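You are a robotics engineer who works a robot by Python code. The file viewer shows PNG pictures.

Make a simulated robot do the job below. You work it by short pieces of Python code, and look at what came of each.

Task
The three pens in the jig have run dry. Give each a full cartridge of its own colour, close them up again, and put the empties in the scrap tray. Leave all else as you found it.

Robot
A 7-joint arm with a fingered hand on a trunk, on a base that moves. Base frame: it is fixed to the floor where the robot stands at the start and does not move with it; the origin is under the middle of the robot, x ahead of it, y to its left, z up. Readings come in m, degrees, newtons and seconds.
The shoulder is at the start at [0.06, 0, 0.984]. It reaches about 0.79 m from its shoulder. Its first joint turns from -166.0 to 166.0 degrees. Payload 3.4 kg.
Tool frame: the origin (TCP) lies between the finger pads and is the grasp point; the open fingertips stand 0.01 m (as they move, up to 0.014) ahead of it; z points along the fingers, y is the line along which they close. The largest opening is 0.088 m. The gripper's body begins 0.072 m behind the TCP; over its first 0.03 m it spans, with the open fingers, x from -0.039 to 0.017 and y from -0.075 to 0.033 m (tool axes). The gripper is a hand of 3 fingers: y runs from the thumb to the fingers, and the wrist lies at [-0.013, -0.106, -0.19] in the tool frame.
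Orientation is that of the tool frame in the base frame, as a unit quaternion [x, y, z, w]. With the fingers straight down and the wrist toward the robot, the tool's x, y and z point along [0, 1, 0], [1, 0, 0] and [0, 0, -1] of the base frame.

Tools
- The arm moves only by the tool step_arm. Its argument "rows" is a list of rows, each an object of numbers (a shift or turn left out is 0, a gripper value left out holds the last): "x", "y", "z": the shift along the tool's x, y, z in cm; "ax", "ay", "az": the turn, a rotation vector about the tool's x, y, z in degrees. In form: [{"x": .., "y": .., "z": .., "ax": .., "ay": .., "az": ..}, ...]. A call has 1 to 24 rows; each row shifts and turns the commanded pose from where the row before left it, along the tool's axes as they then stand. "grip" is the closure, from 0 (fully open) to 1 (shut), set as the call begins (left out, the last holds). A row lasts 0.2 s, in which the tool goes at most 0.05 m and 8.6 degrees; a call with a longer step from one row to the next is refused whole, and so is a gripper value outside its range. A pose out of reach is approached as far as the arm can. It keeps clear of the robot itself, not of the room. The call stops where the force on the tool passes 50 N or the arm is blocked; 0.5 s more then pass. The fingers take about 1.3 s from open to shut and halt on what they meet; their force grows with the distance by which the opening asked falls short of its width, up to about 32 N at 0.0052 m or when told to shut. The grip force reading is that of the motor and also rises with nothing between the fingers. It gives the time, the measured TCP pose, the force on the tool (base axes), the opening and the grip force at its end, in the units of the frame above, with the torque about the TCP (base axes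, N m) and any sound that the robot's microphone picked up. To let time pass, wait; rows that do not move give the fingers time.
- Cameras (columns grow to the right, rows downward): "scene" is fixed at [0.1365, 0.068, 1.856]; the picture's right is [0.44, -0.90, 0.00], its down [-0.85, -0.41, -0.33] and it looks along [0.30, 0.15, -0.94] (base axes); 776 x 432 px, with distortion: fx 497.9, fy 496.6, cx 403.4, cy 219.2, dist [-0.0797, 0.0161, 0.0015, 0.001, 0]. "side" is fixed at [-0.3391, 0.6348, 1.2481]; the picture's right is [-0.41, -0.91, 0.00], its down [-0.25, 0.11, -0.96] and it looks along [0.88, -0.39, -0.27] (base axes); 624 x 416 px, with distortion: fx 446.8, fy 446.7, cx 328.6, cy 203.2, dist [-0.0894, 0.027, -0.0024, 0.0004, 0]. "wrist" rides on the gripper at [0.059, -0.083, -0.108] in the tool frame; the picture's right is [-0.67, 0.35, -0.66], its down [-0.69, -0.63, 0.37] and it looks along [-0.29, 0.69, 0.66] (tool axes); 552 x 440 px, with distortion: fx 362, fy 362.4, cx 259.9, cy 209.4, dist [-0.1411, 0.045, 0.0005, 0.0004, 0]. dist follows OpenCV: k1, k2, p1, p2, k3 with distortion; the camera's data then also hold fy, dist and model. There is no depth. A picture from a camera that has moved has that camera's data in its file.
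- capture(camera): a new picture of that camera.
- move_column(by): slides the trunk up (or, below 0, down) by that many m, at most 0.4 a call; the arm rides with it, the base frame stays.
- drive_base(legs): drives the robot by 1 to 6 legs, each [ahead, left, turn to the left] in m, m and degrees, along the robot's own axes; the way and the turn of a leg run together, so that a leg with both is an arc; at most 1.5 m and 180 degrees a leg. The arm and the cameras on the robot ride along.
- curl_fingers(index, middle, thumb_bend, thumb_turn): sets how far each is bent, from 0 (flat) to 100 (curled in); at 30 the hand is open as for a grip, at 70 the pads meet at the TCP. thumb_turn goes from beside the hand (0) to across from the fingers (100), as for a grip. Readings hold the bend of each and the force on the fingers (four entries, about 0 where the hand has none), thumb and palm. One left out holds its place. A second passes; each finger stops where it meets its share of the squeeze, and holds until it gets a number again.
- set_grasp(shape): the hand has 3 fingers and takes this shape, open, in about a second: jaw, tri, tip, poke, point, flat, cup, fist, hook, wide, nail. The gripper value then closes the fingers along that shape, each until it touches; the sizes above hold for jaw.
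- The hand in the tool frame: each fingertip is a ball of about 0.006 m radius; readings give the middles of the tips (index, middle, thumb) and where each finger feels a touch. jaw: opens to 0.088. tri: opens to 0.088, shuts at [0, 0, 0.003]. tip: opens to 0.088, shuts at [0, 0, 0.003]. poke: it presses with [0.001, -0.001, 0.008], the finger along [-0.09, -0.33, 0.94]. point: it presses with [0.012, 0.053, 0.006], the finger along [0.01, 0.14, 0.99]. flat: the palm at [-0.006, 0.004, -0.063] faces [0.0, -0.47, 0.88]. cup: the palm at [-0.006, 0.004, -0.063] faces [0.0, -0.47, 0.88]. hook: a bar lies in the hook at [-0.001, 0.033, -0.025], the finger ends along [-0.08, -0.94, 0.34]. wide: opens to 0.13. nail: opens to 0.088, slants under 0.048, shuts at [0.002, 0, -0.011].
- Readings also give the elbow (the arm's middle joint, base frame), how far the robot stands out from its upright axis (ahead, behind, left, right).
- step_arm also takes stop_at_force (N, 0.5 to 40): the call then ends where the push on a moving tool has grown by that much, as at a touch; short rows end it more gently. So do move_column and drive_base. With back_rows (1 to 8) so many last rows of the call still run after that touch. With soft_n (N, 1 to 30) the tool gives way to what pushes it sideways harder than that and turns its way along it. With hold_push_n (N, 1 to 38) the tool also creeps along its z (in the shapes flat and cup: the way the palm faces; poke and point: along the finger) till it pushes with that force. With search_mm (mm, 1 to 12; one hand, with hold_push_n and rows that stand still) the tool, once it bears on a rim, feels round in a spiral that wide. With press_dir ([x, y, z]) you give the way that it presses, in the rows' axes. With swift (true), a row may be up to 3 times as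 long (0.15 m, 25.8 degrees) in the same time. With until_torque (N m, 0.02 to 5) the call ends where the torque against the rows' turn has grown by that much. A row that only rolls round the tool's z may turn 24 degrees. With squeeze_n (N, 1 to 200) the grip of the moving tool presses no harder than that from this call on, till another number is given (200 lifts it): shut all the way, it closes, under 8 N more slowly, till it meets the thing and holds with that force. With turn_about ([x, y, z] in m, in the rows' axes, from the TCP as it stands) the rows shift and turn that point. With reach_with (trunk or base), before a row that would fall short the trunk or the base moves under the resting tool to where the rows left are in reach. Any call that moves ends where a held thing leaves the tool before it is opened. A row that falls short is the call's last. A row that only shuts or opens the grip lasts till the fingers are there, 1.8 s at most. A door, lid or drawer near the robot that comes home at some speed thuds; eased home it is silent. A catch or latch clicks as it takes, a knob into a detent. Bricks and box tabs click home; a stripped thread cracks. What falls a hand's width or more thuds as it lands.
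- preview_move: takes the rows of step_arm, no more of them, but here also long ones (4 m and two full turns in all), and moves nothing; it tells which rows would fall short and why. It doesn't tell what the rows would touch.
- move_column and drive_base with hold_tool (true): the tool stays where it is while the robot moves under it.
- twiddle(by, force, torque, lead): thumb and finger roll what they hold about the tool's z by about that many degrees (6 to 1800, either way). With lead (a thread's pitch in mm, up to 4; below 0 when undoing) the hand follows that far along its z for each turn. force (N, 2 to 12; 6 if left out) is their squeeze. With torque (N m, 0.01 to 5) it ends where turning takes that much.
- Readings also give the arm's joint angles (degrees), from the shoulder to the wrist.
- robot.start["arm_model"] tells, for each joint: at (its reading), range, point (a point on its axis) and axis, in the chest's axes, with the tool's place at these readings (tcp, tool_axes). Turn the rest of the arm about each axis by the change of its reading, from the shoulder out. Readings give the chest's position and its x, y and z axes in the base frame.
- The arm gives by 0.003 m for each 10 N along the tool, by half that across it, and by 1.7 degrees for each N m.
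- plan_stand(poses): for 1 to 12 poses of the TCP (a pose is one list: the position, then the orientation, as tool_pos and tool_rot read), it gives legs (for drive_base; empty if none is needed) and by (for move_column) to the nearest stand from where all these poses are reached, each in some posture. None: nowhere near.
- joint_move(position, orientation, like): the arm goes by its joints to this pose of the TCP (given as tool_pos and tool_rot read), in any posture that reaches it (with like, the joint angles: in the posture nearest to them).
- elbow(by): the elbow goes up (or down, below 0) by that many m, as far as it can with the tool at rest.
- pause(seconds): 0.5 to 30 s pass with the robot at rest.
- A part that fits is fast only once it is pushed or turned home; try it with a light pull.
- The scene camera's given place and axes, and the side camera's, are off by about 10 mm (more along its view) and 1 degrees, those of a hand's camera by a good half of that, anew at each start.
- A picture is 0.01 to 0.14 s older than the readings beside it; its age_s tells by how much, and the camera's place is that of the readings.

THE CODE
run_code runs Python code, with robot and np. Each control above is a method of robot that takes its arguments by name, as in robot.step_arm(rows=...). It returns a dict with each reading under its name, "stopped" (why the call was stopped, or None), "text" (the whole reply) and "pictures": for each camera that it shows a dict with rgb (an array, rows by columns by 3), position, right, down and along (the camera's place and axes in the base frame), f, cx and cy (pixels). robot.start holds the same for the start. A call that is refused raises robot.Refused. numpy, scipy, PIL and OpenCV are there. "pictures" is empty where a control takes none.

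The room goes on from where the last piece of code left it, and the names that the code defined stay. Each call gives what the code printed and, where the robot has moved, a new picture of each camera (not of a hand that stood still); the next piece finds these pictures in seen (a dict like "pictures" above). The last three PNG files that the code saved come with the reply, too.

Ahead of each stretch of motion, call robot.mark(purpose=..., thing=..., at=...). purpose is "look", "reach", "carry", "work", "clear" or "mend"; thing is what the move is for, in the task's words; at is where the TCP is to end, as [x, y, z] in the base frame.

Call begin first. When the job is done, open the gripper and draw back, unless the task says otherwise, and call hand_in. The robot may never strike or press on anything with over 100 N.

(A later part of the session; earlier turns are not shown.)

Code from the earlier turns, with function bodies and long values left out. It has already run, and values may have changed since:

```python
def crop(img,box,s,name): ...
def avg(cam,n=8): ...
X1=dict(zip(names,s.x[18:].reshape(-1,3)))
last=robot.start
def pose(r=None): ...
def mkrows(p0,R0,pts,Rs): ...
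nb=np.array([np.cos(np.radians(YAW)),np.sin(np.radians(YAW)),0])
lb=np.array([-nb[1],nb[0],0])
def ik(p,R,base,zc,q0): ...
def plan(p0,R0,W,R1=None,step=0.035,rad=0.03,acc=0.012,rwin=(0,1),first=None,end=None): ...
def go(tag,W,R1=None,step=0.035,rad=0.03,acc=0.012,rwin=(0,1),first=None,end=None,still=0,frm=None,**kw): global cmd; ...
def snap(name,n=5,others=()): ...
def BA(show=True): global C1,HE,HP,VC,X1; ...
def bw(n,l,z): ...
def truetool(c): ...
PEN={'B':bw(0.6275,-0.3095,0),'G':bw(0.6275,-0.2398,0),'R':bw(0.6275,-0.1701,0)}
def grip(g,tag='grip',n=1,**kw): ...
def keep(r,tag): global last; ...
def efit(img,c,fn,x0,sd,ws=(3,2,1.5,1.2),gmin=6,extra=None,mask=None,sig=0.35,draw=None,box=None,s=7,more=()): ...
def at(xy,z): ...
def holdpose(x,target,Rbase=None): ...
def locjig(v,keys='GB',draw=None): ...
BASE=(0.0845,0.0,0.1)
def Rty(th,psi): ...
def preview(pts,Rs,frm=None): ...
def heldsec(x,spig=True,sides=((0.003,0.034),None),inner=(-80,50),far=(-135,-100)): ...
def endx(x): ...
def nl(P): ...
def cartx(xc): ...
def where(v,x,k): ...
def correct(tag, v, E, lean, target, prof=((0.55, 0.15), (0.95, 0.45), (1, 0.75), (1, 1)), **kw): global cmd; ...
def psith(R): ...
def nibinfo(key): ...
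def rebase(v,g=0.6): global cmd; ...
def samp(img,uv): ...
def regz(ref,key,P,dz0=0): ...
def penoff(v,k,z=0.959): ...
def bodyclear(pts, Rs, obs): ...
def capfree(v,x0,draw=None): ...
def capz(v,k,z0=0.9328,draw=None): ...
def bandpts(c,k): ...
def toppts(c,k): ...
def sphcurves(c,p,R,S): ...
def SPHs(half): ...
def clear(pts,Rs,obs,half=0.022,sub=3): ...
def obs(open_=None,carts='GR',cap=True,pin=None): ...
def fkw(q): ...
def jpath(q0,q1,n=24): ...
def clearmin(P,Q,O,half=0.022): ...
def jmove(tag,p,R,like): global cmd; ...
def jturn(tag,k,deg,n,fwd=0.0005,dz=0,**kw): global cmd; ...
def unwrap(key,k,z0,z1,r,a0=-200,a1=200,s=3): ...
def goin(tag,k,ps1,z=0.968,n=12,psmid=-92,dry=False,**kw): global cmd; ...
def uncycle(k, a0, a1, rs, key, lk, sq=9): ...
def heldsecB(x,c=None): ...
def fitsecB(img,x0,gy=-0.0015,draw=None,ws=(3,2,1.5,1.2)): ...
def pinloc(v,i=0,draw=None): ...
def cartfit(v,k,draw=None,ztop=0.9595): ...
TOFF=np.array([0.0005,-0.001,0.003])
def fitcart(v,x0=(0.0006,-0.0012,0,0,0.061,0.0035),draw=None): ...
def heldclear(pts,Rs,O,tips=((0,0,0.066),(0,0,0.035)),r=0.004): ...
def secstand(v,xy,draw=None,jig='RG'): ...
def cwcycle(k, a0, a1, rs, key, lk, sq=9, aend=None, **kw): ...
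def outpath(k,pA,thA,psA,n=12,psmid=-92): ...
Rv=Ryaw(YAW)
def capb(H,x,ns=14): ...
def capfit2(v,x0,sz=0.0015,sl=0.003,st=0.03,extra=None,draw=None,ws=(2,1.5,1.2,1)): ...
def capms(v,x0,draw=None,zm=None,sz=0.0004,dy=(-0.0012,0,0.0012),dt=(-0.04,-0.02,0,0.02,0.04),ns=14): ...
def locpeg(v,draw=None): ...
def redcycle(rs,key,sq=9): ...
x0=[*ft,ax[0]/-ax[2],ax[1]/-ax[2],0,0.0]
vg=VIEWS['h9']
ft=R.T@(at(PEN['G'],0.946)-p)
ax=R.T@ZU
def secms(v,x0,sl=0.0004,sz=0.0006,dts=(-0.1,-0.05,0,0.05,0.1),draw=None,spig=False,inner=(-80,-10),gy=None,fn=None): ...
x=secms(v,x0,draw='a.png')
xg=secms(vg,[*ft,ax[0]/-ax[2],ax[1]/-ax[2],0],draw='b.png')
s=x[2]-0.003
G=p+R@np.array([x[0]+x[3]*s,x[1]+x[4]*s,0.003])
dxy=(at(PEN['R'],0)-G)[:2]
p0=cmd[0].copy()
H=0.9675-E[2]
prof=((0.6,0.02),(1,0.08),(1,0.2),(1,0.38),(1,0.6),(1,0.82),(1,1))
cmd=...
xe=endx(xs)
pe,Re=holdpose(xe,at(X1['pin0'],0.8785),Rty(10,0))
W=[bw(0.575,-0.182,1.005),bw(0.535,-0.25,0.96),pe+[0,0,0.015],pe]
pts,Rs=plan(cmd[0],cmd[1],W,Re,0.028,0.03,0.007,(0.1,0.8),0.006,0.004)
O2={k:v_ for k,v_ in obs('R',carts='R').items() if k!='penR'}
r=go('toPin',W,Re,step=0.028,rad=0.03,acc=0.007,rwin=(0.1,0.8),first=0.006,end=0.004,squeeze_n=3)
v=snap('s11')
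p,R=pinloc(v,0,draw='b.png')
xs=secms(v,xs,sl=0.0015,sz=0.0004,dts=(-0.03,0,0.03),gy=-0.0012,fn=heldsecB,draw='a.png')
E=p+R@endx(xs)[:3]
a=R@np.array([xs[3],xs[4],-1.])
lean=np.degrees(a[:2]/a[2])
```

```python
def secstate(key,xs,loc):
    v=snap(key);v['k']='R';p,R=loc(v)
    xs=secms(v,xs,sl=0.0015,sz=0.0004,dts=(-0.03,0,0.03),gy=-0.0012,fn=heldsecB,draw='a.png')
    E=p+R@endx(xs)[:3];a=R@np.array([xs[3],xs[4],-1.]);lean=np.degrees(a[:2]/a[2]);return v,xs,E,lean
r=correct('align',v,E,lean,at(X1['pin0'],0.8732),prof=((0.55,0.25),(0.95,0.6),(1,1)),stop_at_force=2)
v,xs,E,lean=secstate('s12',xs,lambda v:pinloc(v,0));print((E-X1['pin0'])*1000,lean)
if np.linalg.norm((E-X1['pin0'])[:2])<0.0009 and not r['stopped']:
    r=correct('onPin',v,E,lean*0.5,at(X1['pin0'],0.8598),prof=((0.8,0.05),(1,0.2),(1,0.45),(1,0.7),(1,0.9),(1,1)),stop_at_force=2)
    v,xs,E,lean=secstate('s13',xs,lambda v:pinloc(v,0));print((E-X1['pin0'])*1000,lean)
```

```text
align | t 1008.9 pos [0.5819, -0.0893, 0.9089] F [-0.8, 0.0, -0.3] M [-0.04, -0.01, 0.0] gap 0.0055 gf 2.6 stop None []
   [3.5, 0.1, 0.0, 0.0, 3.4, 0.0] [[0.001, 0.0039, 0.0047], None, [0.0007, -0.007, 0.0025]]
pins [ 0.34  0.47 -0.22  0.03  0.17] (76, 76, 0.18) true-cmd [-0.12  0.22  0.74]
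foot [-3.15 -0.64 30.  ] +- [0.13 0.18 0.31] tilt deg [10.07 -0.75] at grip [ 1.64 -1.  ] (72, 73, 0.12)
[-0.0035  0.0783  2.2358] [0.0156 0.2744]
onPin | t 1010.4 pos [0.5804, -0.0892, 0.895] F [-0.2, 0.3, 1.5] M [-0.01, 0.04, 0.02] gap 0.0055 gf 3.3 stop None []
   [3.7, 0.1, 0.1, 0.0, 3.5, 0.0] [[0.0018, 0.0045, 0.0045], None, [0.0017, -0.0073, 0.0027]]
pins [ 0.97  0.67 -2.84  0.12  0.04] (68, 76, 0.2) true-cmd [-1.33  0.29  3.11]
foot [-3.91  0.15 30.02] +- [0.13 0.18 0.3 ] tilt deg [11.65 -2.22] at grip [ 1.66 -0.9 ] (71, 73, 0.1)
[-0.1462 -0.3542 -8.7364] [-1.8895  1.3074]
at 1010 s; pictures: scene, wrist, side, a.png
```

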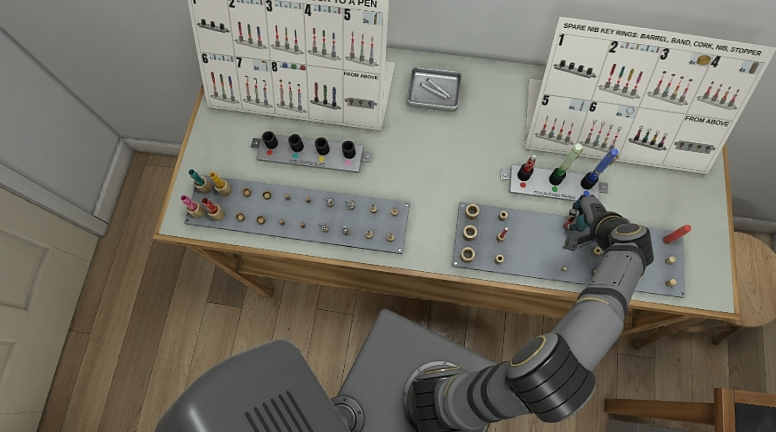

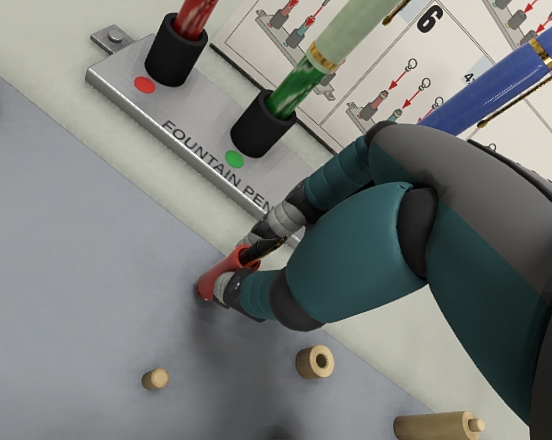

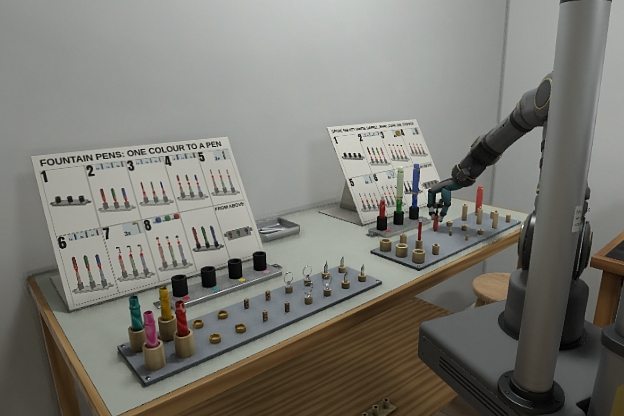

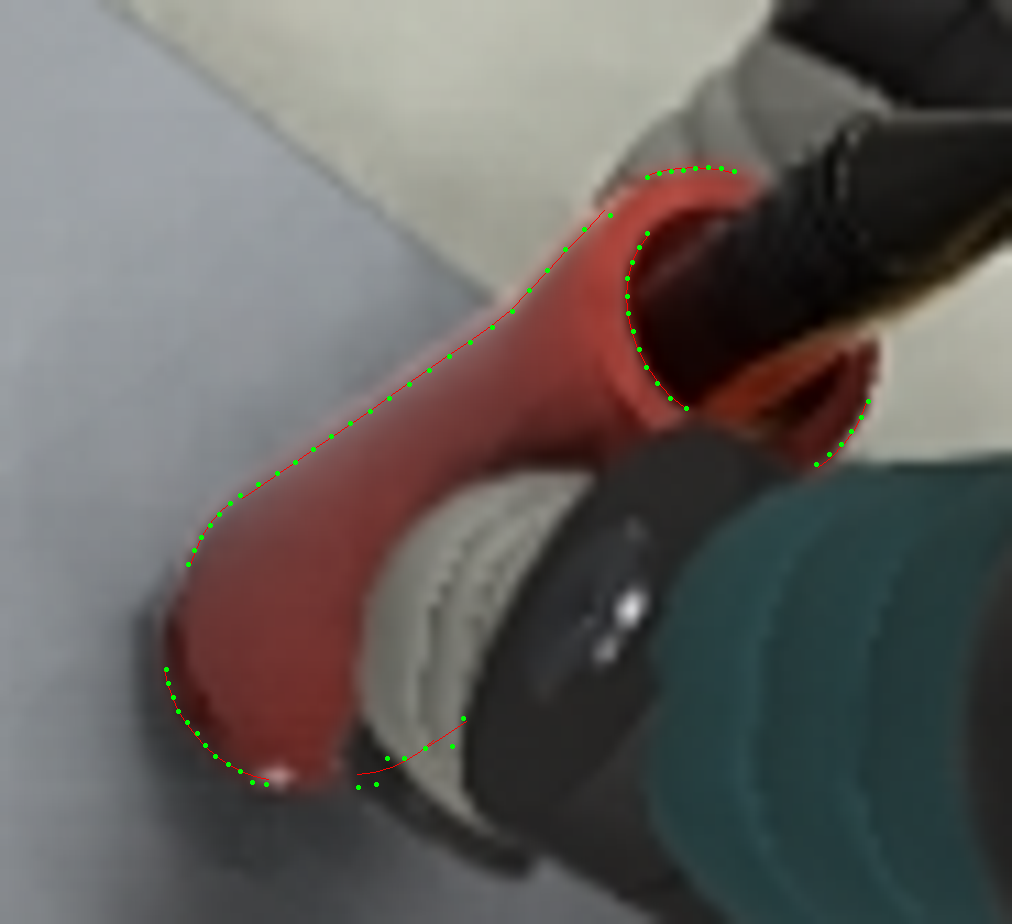

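```python
ph=at(PEN['R'],0.962)-Rv@TOFF
W=[cmd[0]+[0,0,0.045],bw(0.575,-0.19,0.98),bw(0.615,-0.172,0.978),ph]
pts,Rs=plan(cmd[0],cmd[1],W,Rv,0.035,0.025,0.009,(0.25,0.85),0.008,0.005)
O2={k:v_ for k,v_ in obs('R',carts='R',pin=0).items() if k!='penR'};O2['empty']=(PEN['R'],0.004,0.96)
print(len(pts),clear([cmd[0]]+list(pts),[cmd[1]]+list(Rs),O2,half=0.021))
robot.mark(purpose='reach',thing='empty cartridge in the red pen',at=list(ph-[0,0,0.0133]))
r=keep(robot.step_arm(rows=[dict(x=0)]+mkrows(cmd[0],cmd[1],pts,Rs),grip=0.66),'toEmpty');cmd=[pts[-1],Rs[-1]];print(r['joint angles'],r['fingertips'])
v=snap('s14');locjig(v,'RG')
```

```text
10 {'penB': (56, 3.3, 4), 'penG': (20, 5.3, 4), 'cartR': (99, 5.7, 2), 'cap': (157, 0.0, 8), 'tall0': (103, 0.0, 7), 'tall1': (104, 0.0, 8), 'tall2': (113, 0.0, 8), 'sec': (4, 2.7, 2), 'empty': (5, 8.0, 0)}
toEmpty | t 1014.4 pos [0.6516, 0.0334, 0.9631] F [0.7, 0.3, 0.2] M [0.03, -0.02, 0.01] gap 0.0266 gf 0.0 stop None []
[28.9, 18.8, 32.9, 92.9, 1.8, 35.8, -19.9] [[0.0004, 0.0213, 0.0041], [-0.0075, -0.0036, -0.0402], [-0.0002, -0.0227, 0.0031]]
loc [-0.03  1.37 -1.83  0.05  0.02] (96, 96, 0.07) true [0.6507 0.0327 0.9646] true-cmd [ 0.38 -1.51 -0.42] [-0.05  0.16  0.08]
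at 1014 s; pictures: scene, wrist, side
```

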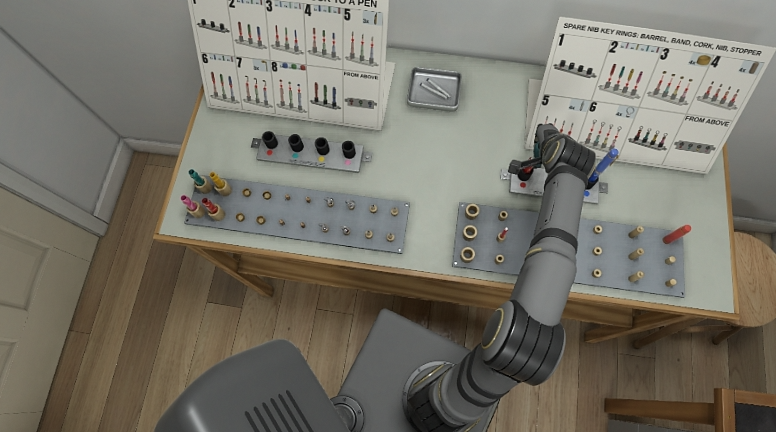

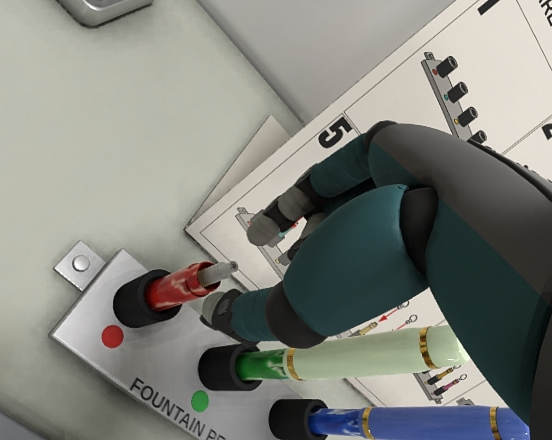

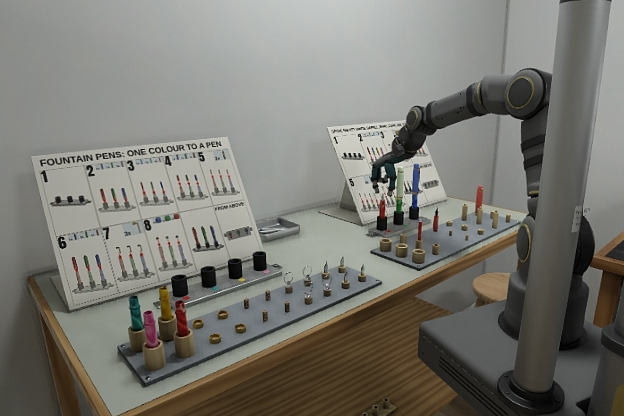

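```python
xc=cartfit(v,'R',draw='a.png')
im,_=avg('side',5);crop(im,(350,150,510,260),7,'b.png')
```

```text
cart off axis at z .948 [-0.36 -0.02  0.29] [0.27 0.08 0.38] (38, 38, 0.19)
at 1014 s; pictures: a.png, b.png
```

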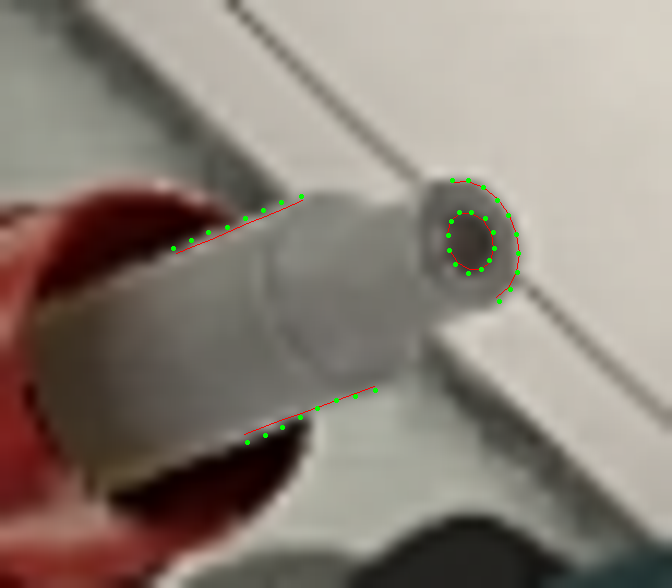

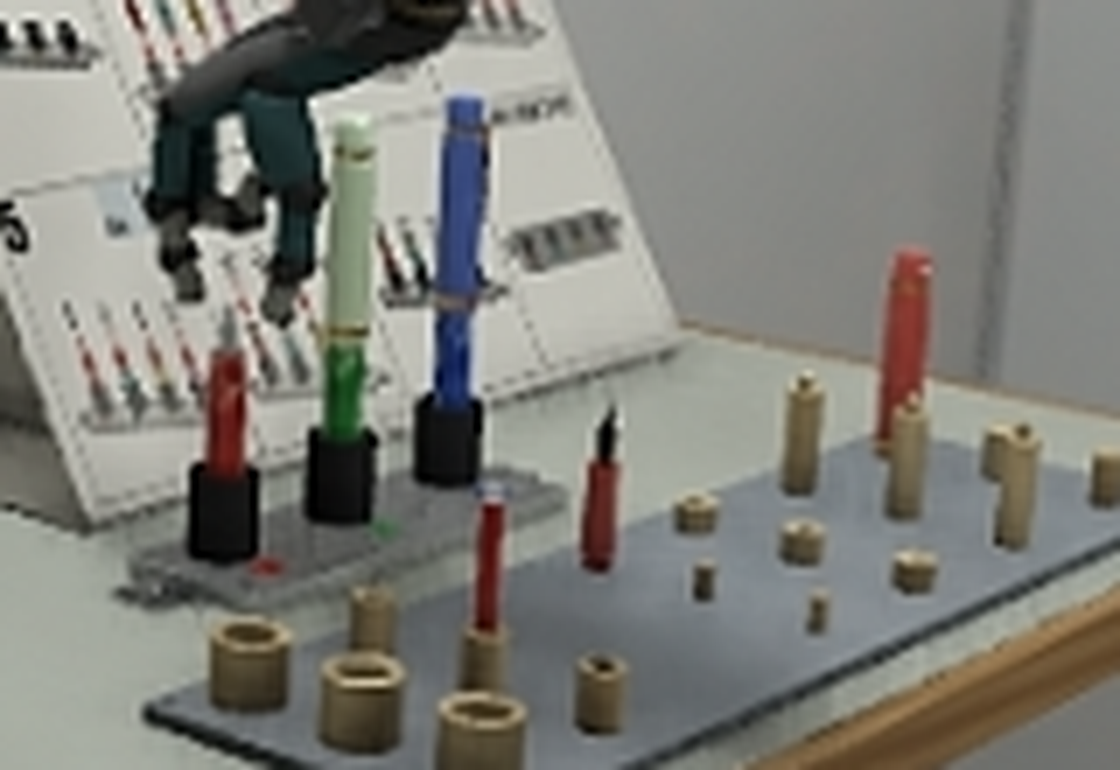

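```python
rebase(v,1.0)
p1=at(PEN['R'],0.9487)+[xc[0],xc[1],0]-Rv@TOFF
r=go('down',[p1],Rv,step=0.006,acc=0.003,grip=0.76)
v=snap('s15');locjig(v,'RG');xc=cartfit(v,'R',draw='a.png')
p,R=truetool(v['true']);off=R.T@(at(PEN['R'],0.9487)+[xc[0],xc[1],0]-p);print(off*1000)
```

```text
down | t 1015.6 pos [0.6511, 0.0354, 0.9516] F [-0.5, -0.2, -0.2] M [-0.01, -0.02, -0.01] gap 0.0193 gf 0.1 stop None []
   rows 4 err mm [ 1.1  1.2 -0.1] rot err [0.07 0.09 0.03] q [28.7, 19.3, 32.7, 94.5, 1.7, 33.8, -20.0]
loc [ 0.35  1.52 -0.5   0.05  0.03] (96, 96, 0.08) true [0.6498 0.0341 0.9532] true-cmd [-0.17 -0.13  1.48] [-0.01  0.08  0.11]
cart off axis at z .948 [-0.37 -0.06  0.05] [0.31 0.08 0.37] (38, 38, 0.35)
[ 0.537  -0.8122  4.4817]
at 1016 s; pictures: scene, wrist, side, a.png
```

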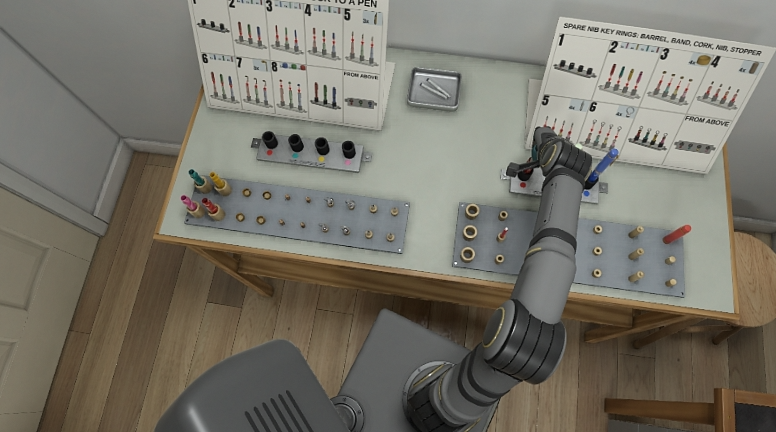

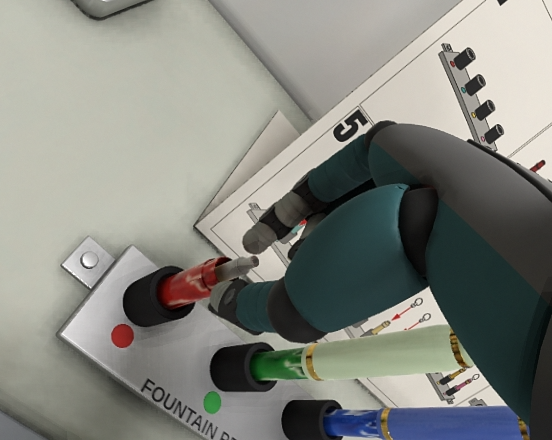

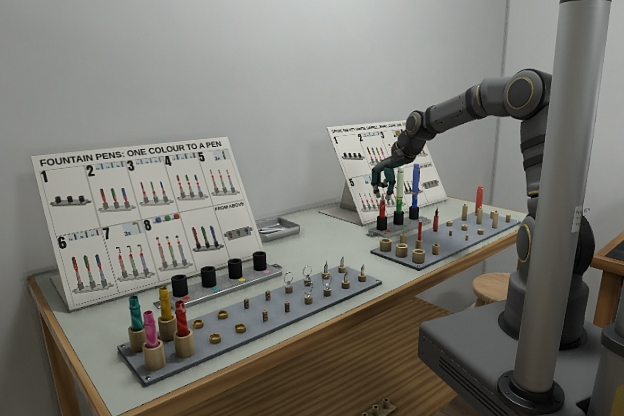

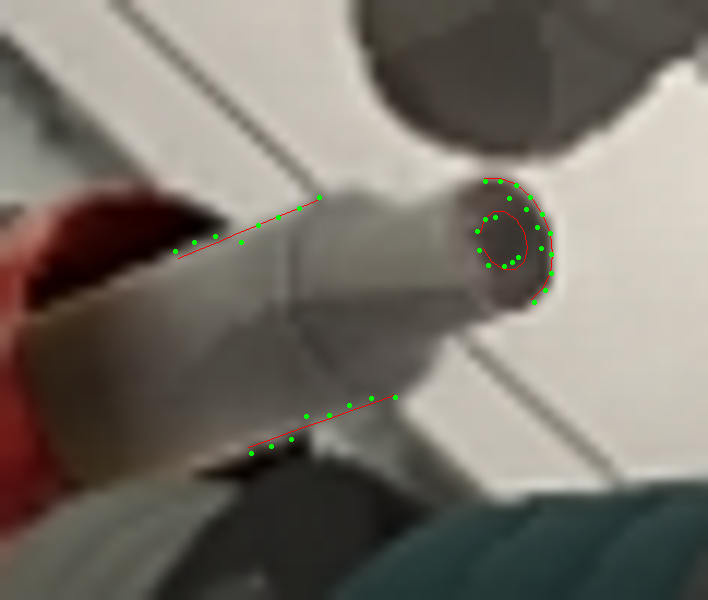

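```python
p1=cmd[0]-[0,0,0.001]
r=keep(robot.step_arm(rows=mkrows(cmd[0],cmd[1],[p1],[cmd[1]])+[dict(x=0)]*5,grip=1,squeeze_n=3),'grip');cmd=[p1,cmd[1]];print(r['fingertips'],r['finger forces'],r.get('touch'))
ff=r['finger forces']
if ff[0]>1.0 and ff[4]>1.0:
    robot.mark(purpose='carry',thing='empty red cartridge',at=list(bw(0.81,0.02,0.89)))
    pts=[cmd[0]+[0,0,d] for d in (0.003,0.009,0.018,0.03,0.043,0.055,0.064)]
    r=keep(robot.step_arm(rows=mkrows(cmd[0],cmd[1],pts,[cmd[1]]*7)),'lift');cmd=[pts[-1],cmd[1]];print(r['fingertips'],r['finger forces'],r.get('touch'))
v=snap('s16');locjig(v,'RG');xc=fitcart(v,draw='a.png');print(cartx(xc))
im,_=avg('scene',5);crop(im,(390,50,490,130),10,'b.png')
```

```text
grip | t 1017.1 pos [0.6511, 0.0358, 0.9507] F [0.9, 0.6, -0.3] M [0.01, 0.01, -0.02] gap 0.003 gf 2.6 stop None ['mean force: [0.39, 0.43, -0.06]']
[[0.0015, 0.0065, 0.0042], [-0.0067, -0.0026, -0.0425], [-0.0003, -0.0096, 0.003]] [3.5, 0.0, 0.1, 0.0, 2.3, 0.0] [[0.0015, 0.0019, 0.0037], None, [0.0012, -0.0043, 0.0014]]
lift | t 1018.9 pos [0.6501, 0.0363, 1.0155] F [-0.6, 0.1, -0.4] M [-0.01, -0.03, -0.06] gap 0.003 gf 3.0 stop None []
[[0.0015, 0.0065, 0.0042], [-0.0073, -0.0022, -0.0441], [-0.0003, -0.0096, 0.003]] [3.1, 0.0, 0.0, 0.0, 3.1, 0.0] [[0.0022, 0.002, 0.0042], None, [0.0015, -0.0049, 0.0028]]
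loc [ 0.03  2.1  -0.12  0.04  0.  ] (96, 96, 0.07) true [0.6489 0.0347 1.0152] true-cmd [-1.04  0.45  0.46] [ 0.01  0.09 -0.  ]
cart [ 0.62 -1.24] [0.08 1.41] [61.22  3.48] (44, 44, 0.21)
[ 0.0007  0.0003  0.0642 -0.0015 -0.0246]
at 1019 s; pictures: scene, wrist, side, a.png, b.png
```

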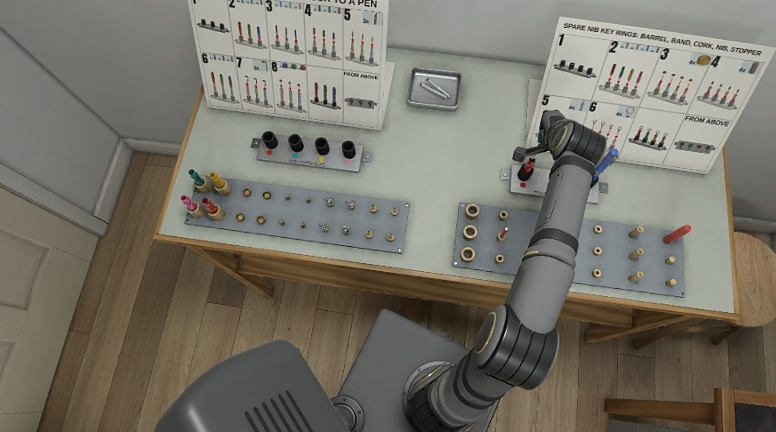

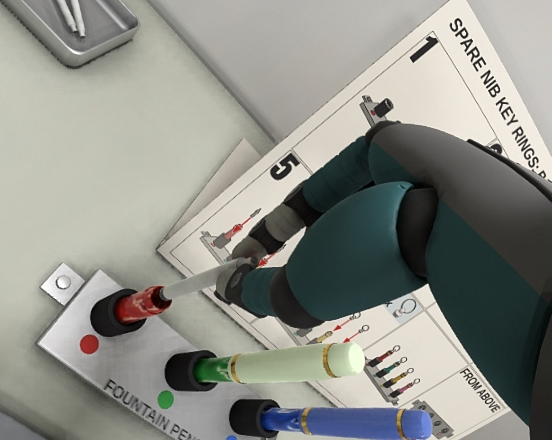

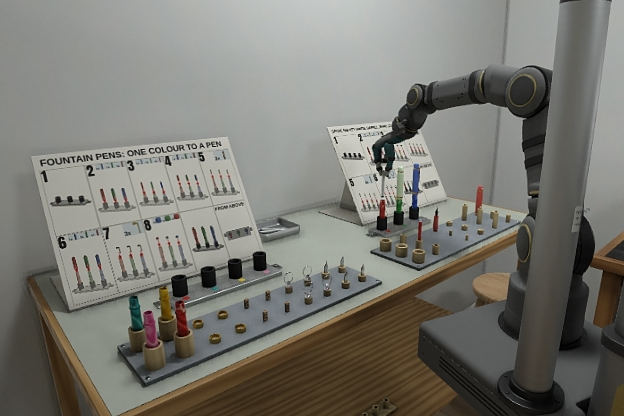

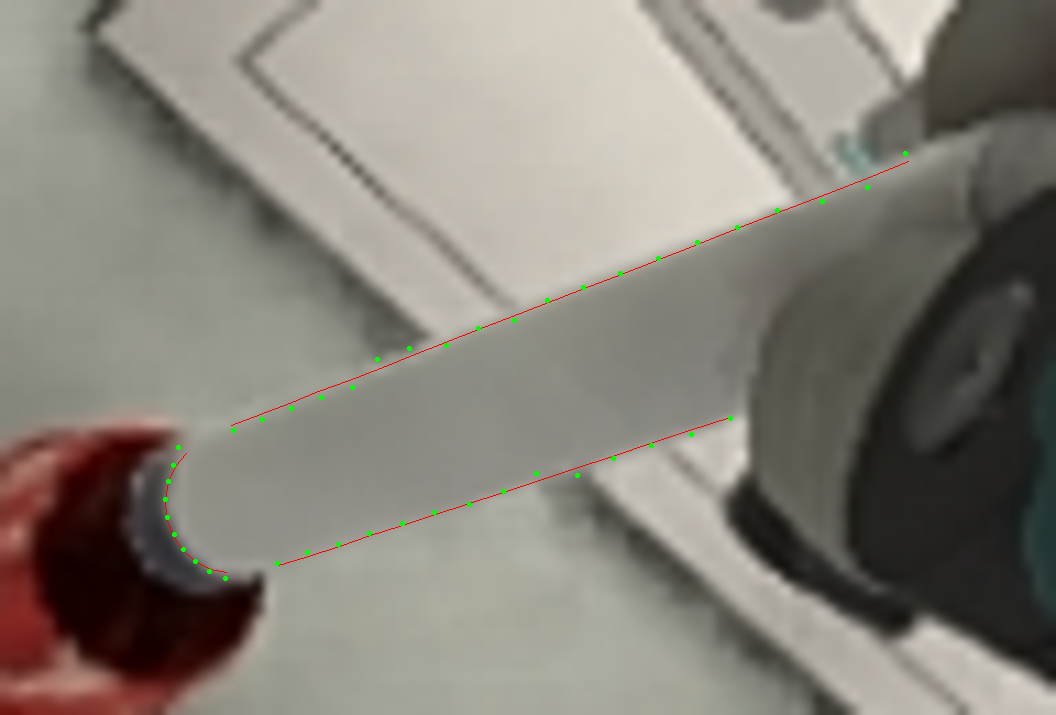

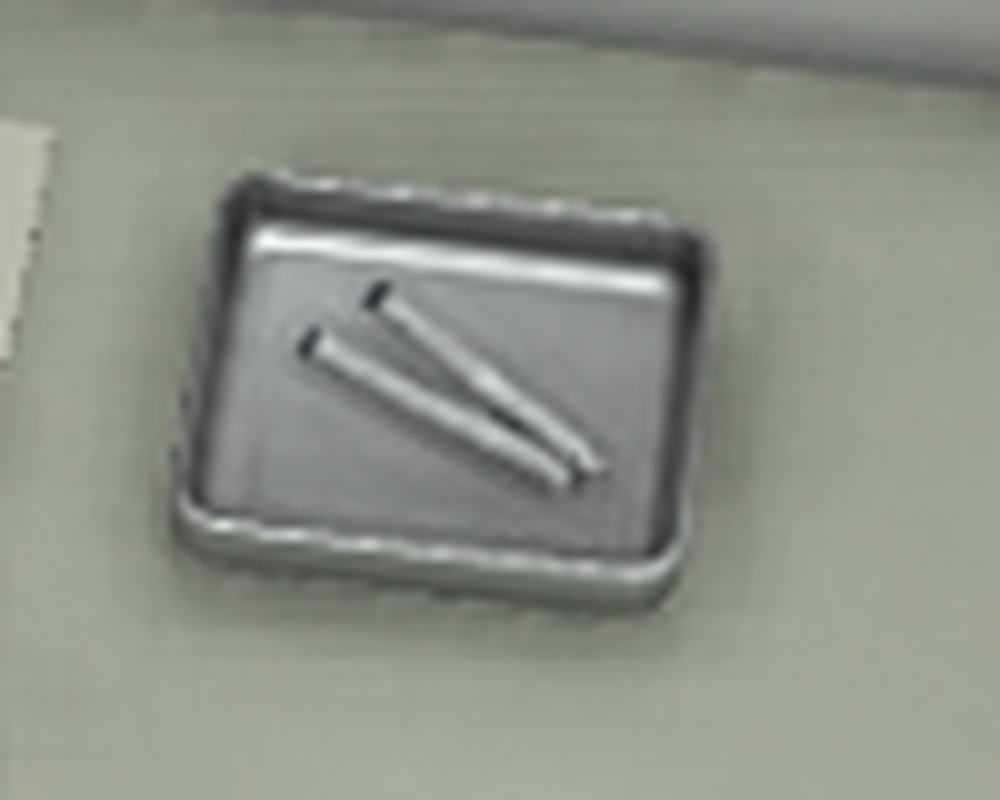

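```python
FT=np.array([0.0007,0.0003,0.0665])
Rs_=Rty(58,-26);pe=bw(0.812,0.088,0.872)-Rs_@FT
print(np.round(nl(pe),4),pe[2],np.round(nl(bw(0.812,0.088,0.872)-Rs_[:,2]*0.073/np.linalg.norm(Rs_[:2,2])),4))
W=[bw(0.632,-0.135,1.022),bw(0.70,-0.03,0.99),pe+[0,0,0.02],pe]
pts,Rs=plan(cmd[0],cmd[1],W,Rs_,0.04,0.04,0.009,(0.12,0.9),0.008,0.006)
O2={k:v_ for k,v_ in obs('R',carts='R',pin=0).items() if k!='penR'};O2['barrel']=(PEN['R'],0.008,0.942);O2['cardedge']=(bw(0.72,-0.175,0),0.02,1.0);O2['cardedge2']=(bw(0.77,-0.175,0),0.03,1.12)
print(len(pts),clear([cmd[0]]+list(pts),[cmd[1]]+list(Rs),O2,half=0.01),heldclear([cmd[0]]+list(pts),[cmd[1]]+list(Rs),O2))
preview(list(pts)+[pe-[0,0,0.016]],list(Rs)+[Rs_])
qq=np.array(last['joint angles'])
for p,R in zip(pts,Rs): qq,e=ik(p,R,BASE,0.982,qq);print(np.round(qq).astype(int),round(e,1))
```

```text
[0.7868 0.0371] 0.9066459974042663 [0.78   0.0224]
15 {'penB': (114, 0.0, 1), 'penG': (45, 0.0, 1), 'cartR': (116, 15.0, 10), 'cap': (311, 0.0, 8), 'tall0': (263, 0.0, 1), 'tall1': (283, 0.0, 2), 'tall2': (306, 0.0, 8), 'sec': (147, 0.0, 2), 'barrel': (60, 15.0, 10), 'cardedge': (54, 2.7, 1), 'cardedge2': (65, 5.3, 4)} {'penB': 126, 'penG': 56, 'cartR': 151, 'cap': 318, 'tall0': 252, 'tall1': 275, 'tall2': 303, 'sec': 133, 'barrel': 3, 'cardedge': 67, 'cardedge2': 104}
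every row is in reach
fingertips at the last pose, as now bent (base frame): [[0.744, 0.286, 0.89], [0.73, 0.241, 0.909], [0.728, 0.286, 0.889]]
[ 28  16  33  86   2  44 -18] 0.0
[ 27  15  33  87   1  44 -16] 0.0
[ 24  15  33  87  -1  44 -13] 0.0
[23 16 33 87  2 42 -9] 0.0
[22 18 34 87  5 39 -4] 0.0
[21 20 35 88  8 35 -1] 0.0
[20 23 36 88 11 30  2] 0.0
[19 26 37 89 15 25  4] 0.0
[19 31 39 88 18 19  5] 0.0
[19 37 43 87 21 13  5] 0.0
[20 44 47 86 22  7  5] 0.0
[20 51 52 84 22  2  4] 0.0
[18 54 51 82 22  1  4] 0.0
[17 56 51 81 21  0  3] 0.0
[17 57 51 81 21  0  3] 0.0
at 1019 s; pictures: scene, wrist, side
```

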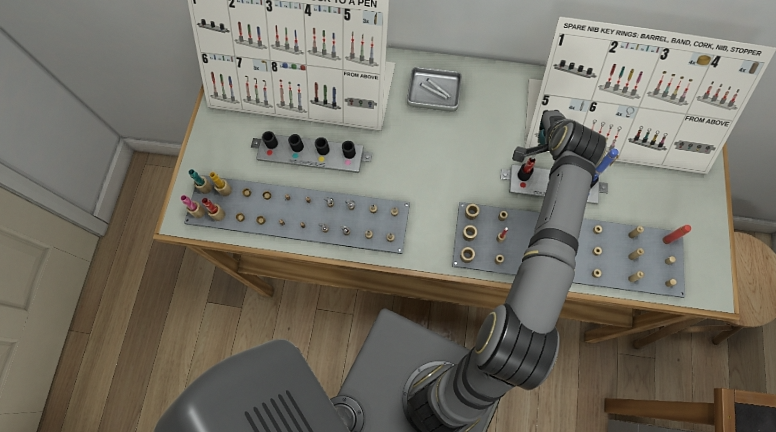

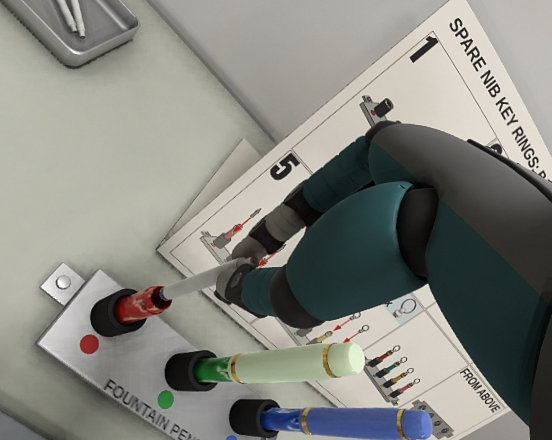

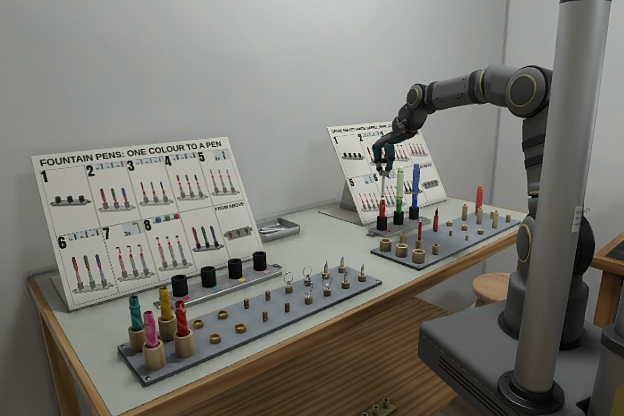

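```python
Rs_=Rty(54,-26);pe=bw(0.815,0.088,0.872)-Rs_@FT
W=[cmd[0]+[0,0,0.007]+lb*0.004,bw(0.634,-0.13,1.024),bw(0.70,-0.03,0.99),pe+[0,0,0.02],pe]
robot.mark(purpose='carry',thing='empty red cartridge',at=list(pe-[0,0,0.016]))
r=go('toScrap',W,Rs_,step=0.04,rad=0.04,acc=0.009,rwin=(0.14,0.9),first=0.007,end=0.006);print(r['fingertips'],r['finger forces'])
v=snap('s17');crop(v['img'],(40,170,340,440),4,'a.png')
im,_=avg('scene',5);crop(im,(390,50,510,150),9,'b.png')
```

```text
toScrap | t 1022.1 pos [0.7404, 0.287, 0.9114] F [0.5, 0.0, -0.1] M [0.01, -0.02, 0.03] gap 0.003 gf 3.2 stop None []
   rows 14 err mm [1.3 2.5 0.9] rot err [ 0.13 -0.24 -0.33] q [10.1, 52.1, 41.9, 77.2, 15.1, 2.9, 14.2]
[[0.0015, 0.0065, 0.0042], [-0.0073, -0.0022, -0.0441], [-0.0003, -0.0096, 0.003]] [2.9, 0.0, 0.0, 0.1, 3.0, 0.1]
at 1022 s; pictures: scene, wrist, side, a.png, b.png
```

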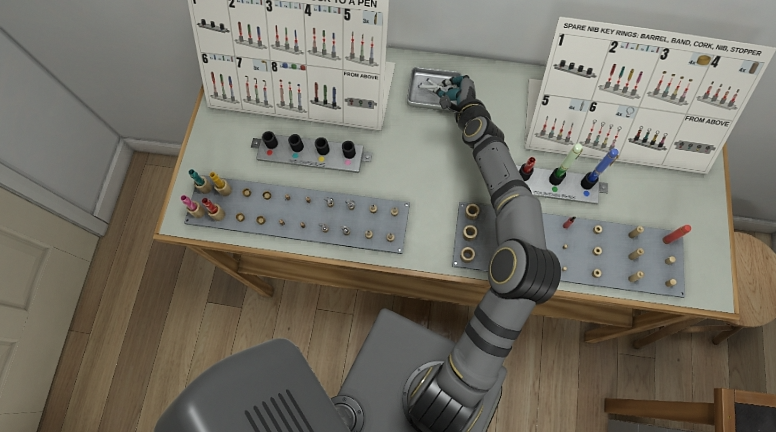

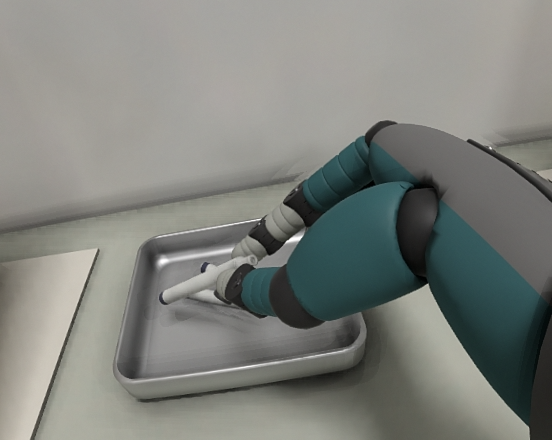

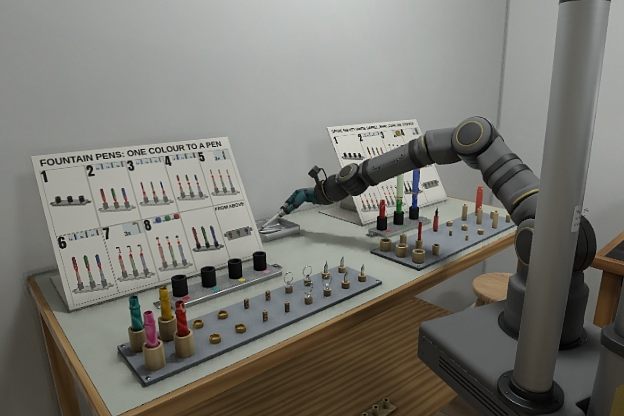

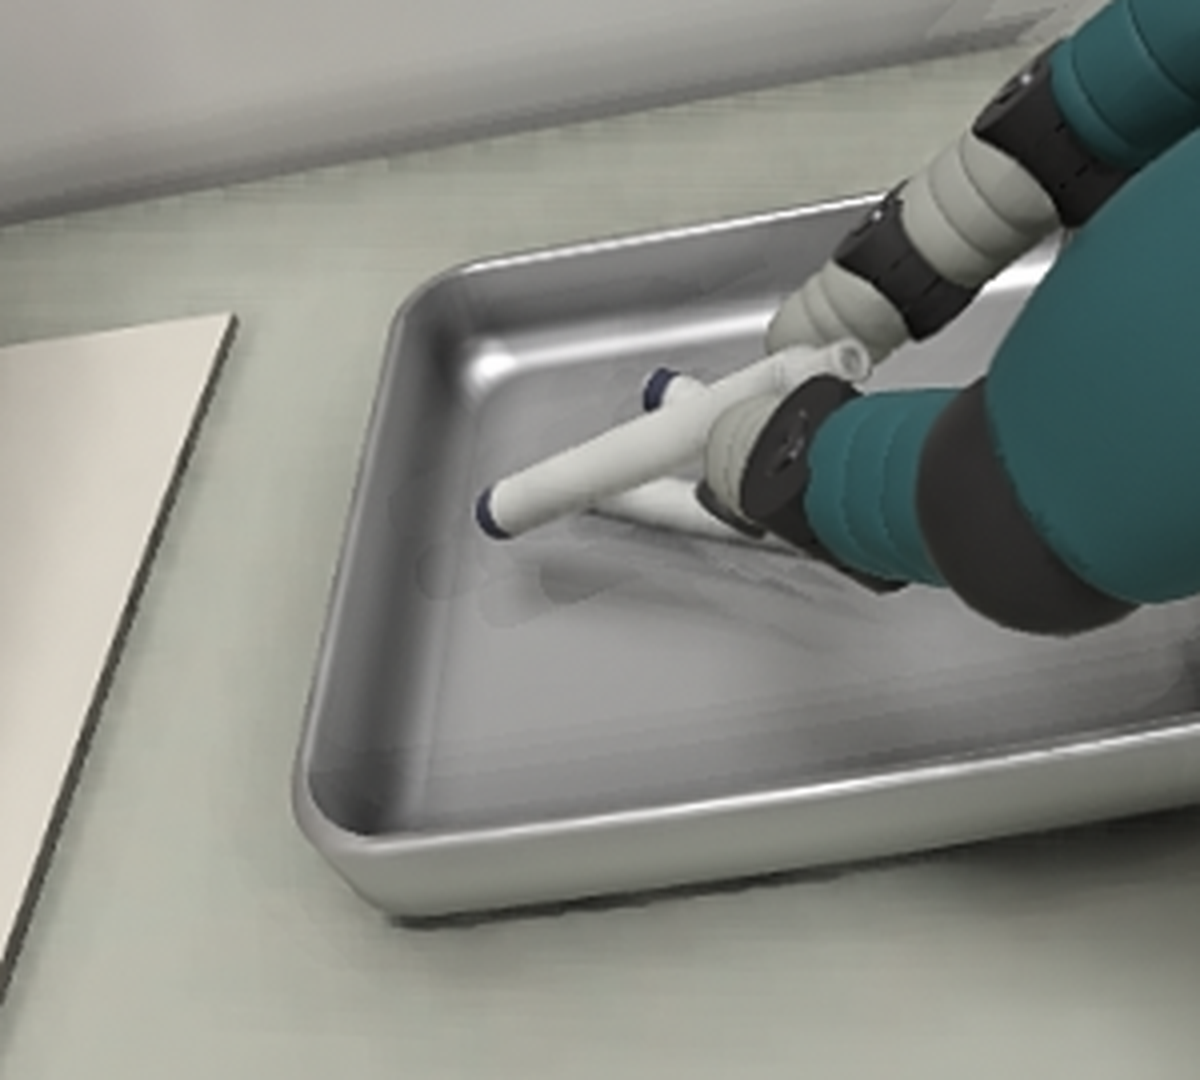

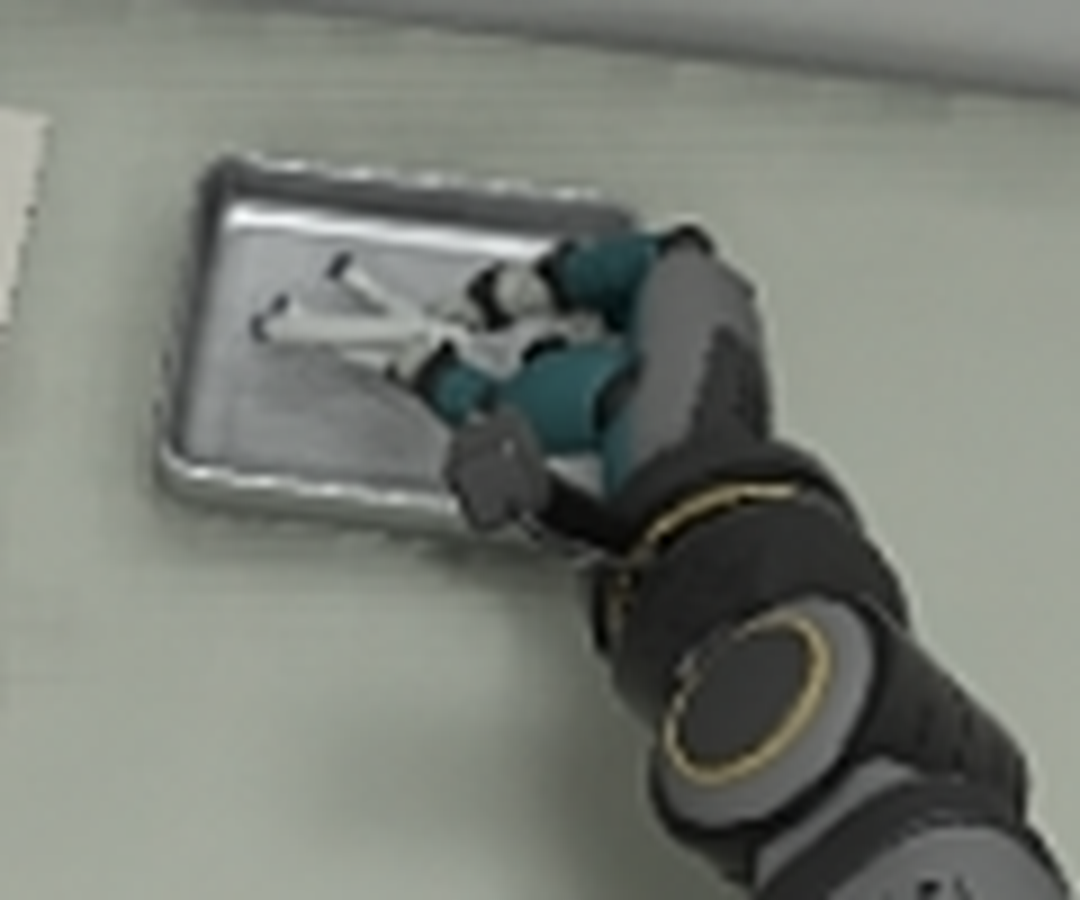

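```python
r=go('lay',[cmd[0]-[0,0,0.019]-nb*0.001],step=0.006,acc=0.003,stop_at_force=4)
robot.mark(purpose='clear',thing='empty red cartridge',at=list(cmd[0]))
r=grip(0.68,'open',n=1)
v=snap('s18');crop(v['img'],(40,170,380,440),4,'a.png')
```

```text
lay | t 1023.6 pos [0.7395, 0.286, 0.8928] F [-0.8, -0.4, -0.2] M [0.01, 0.01, 0.02] gap 0.003 gf 3.2 stop None []
   rows 5 err mm [1.4 1.8 1.3] rot err [ 0.13 -0.24 -0.33] q [11.2, 55.3, 43.7, 77.7, 13.8, 0.6, 12.5]
open | t 1025.2 pos [0.7395, 0.286, 0.8929] F [-0.5, 0.2, 1.0] M [0.0, -0.01, 0.01] gap 0.0259 gf 0.0 stop None ['mean force: [-0.03, -0.18, -0.1]']
   tips [[0.0003, 0.0195, 0.0047], [-0.0072, -0.0044, -0.0407], [0.0003, -0.0212, 0.0031]] ff [0.0, 0.1, 0.0, 0.1, 0.1, 0.0]
at 1025 s; pictures: scene, wrist, side, a.png
```

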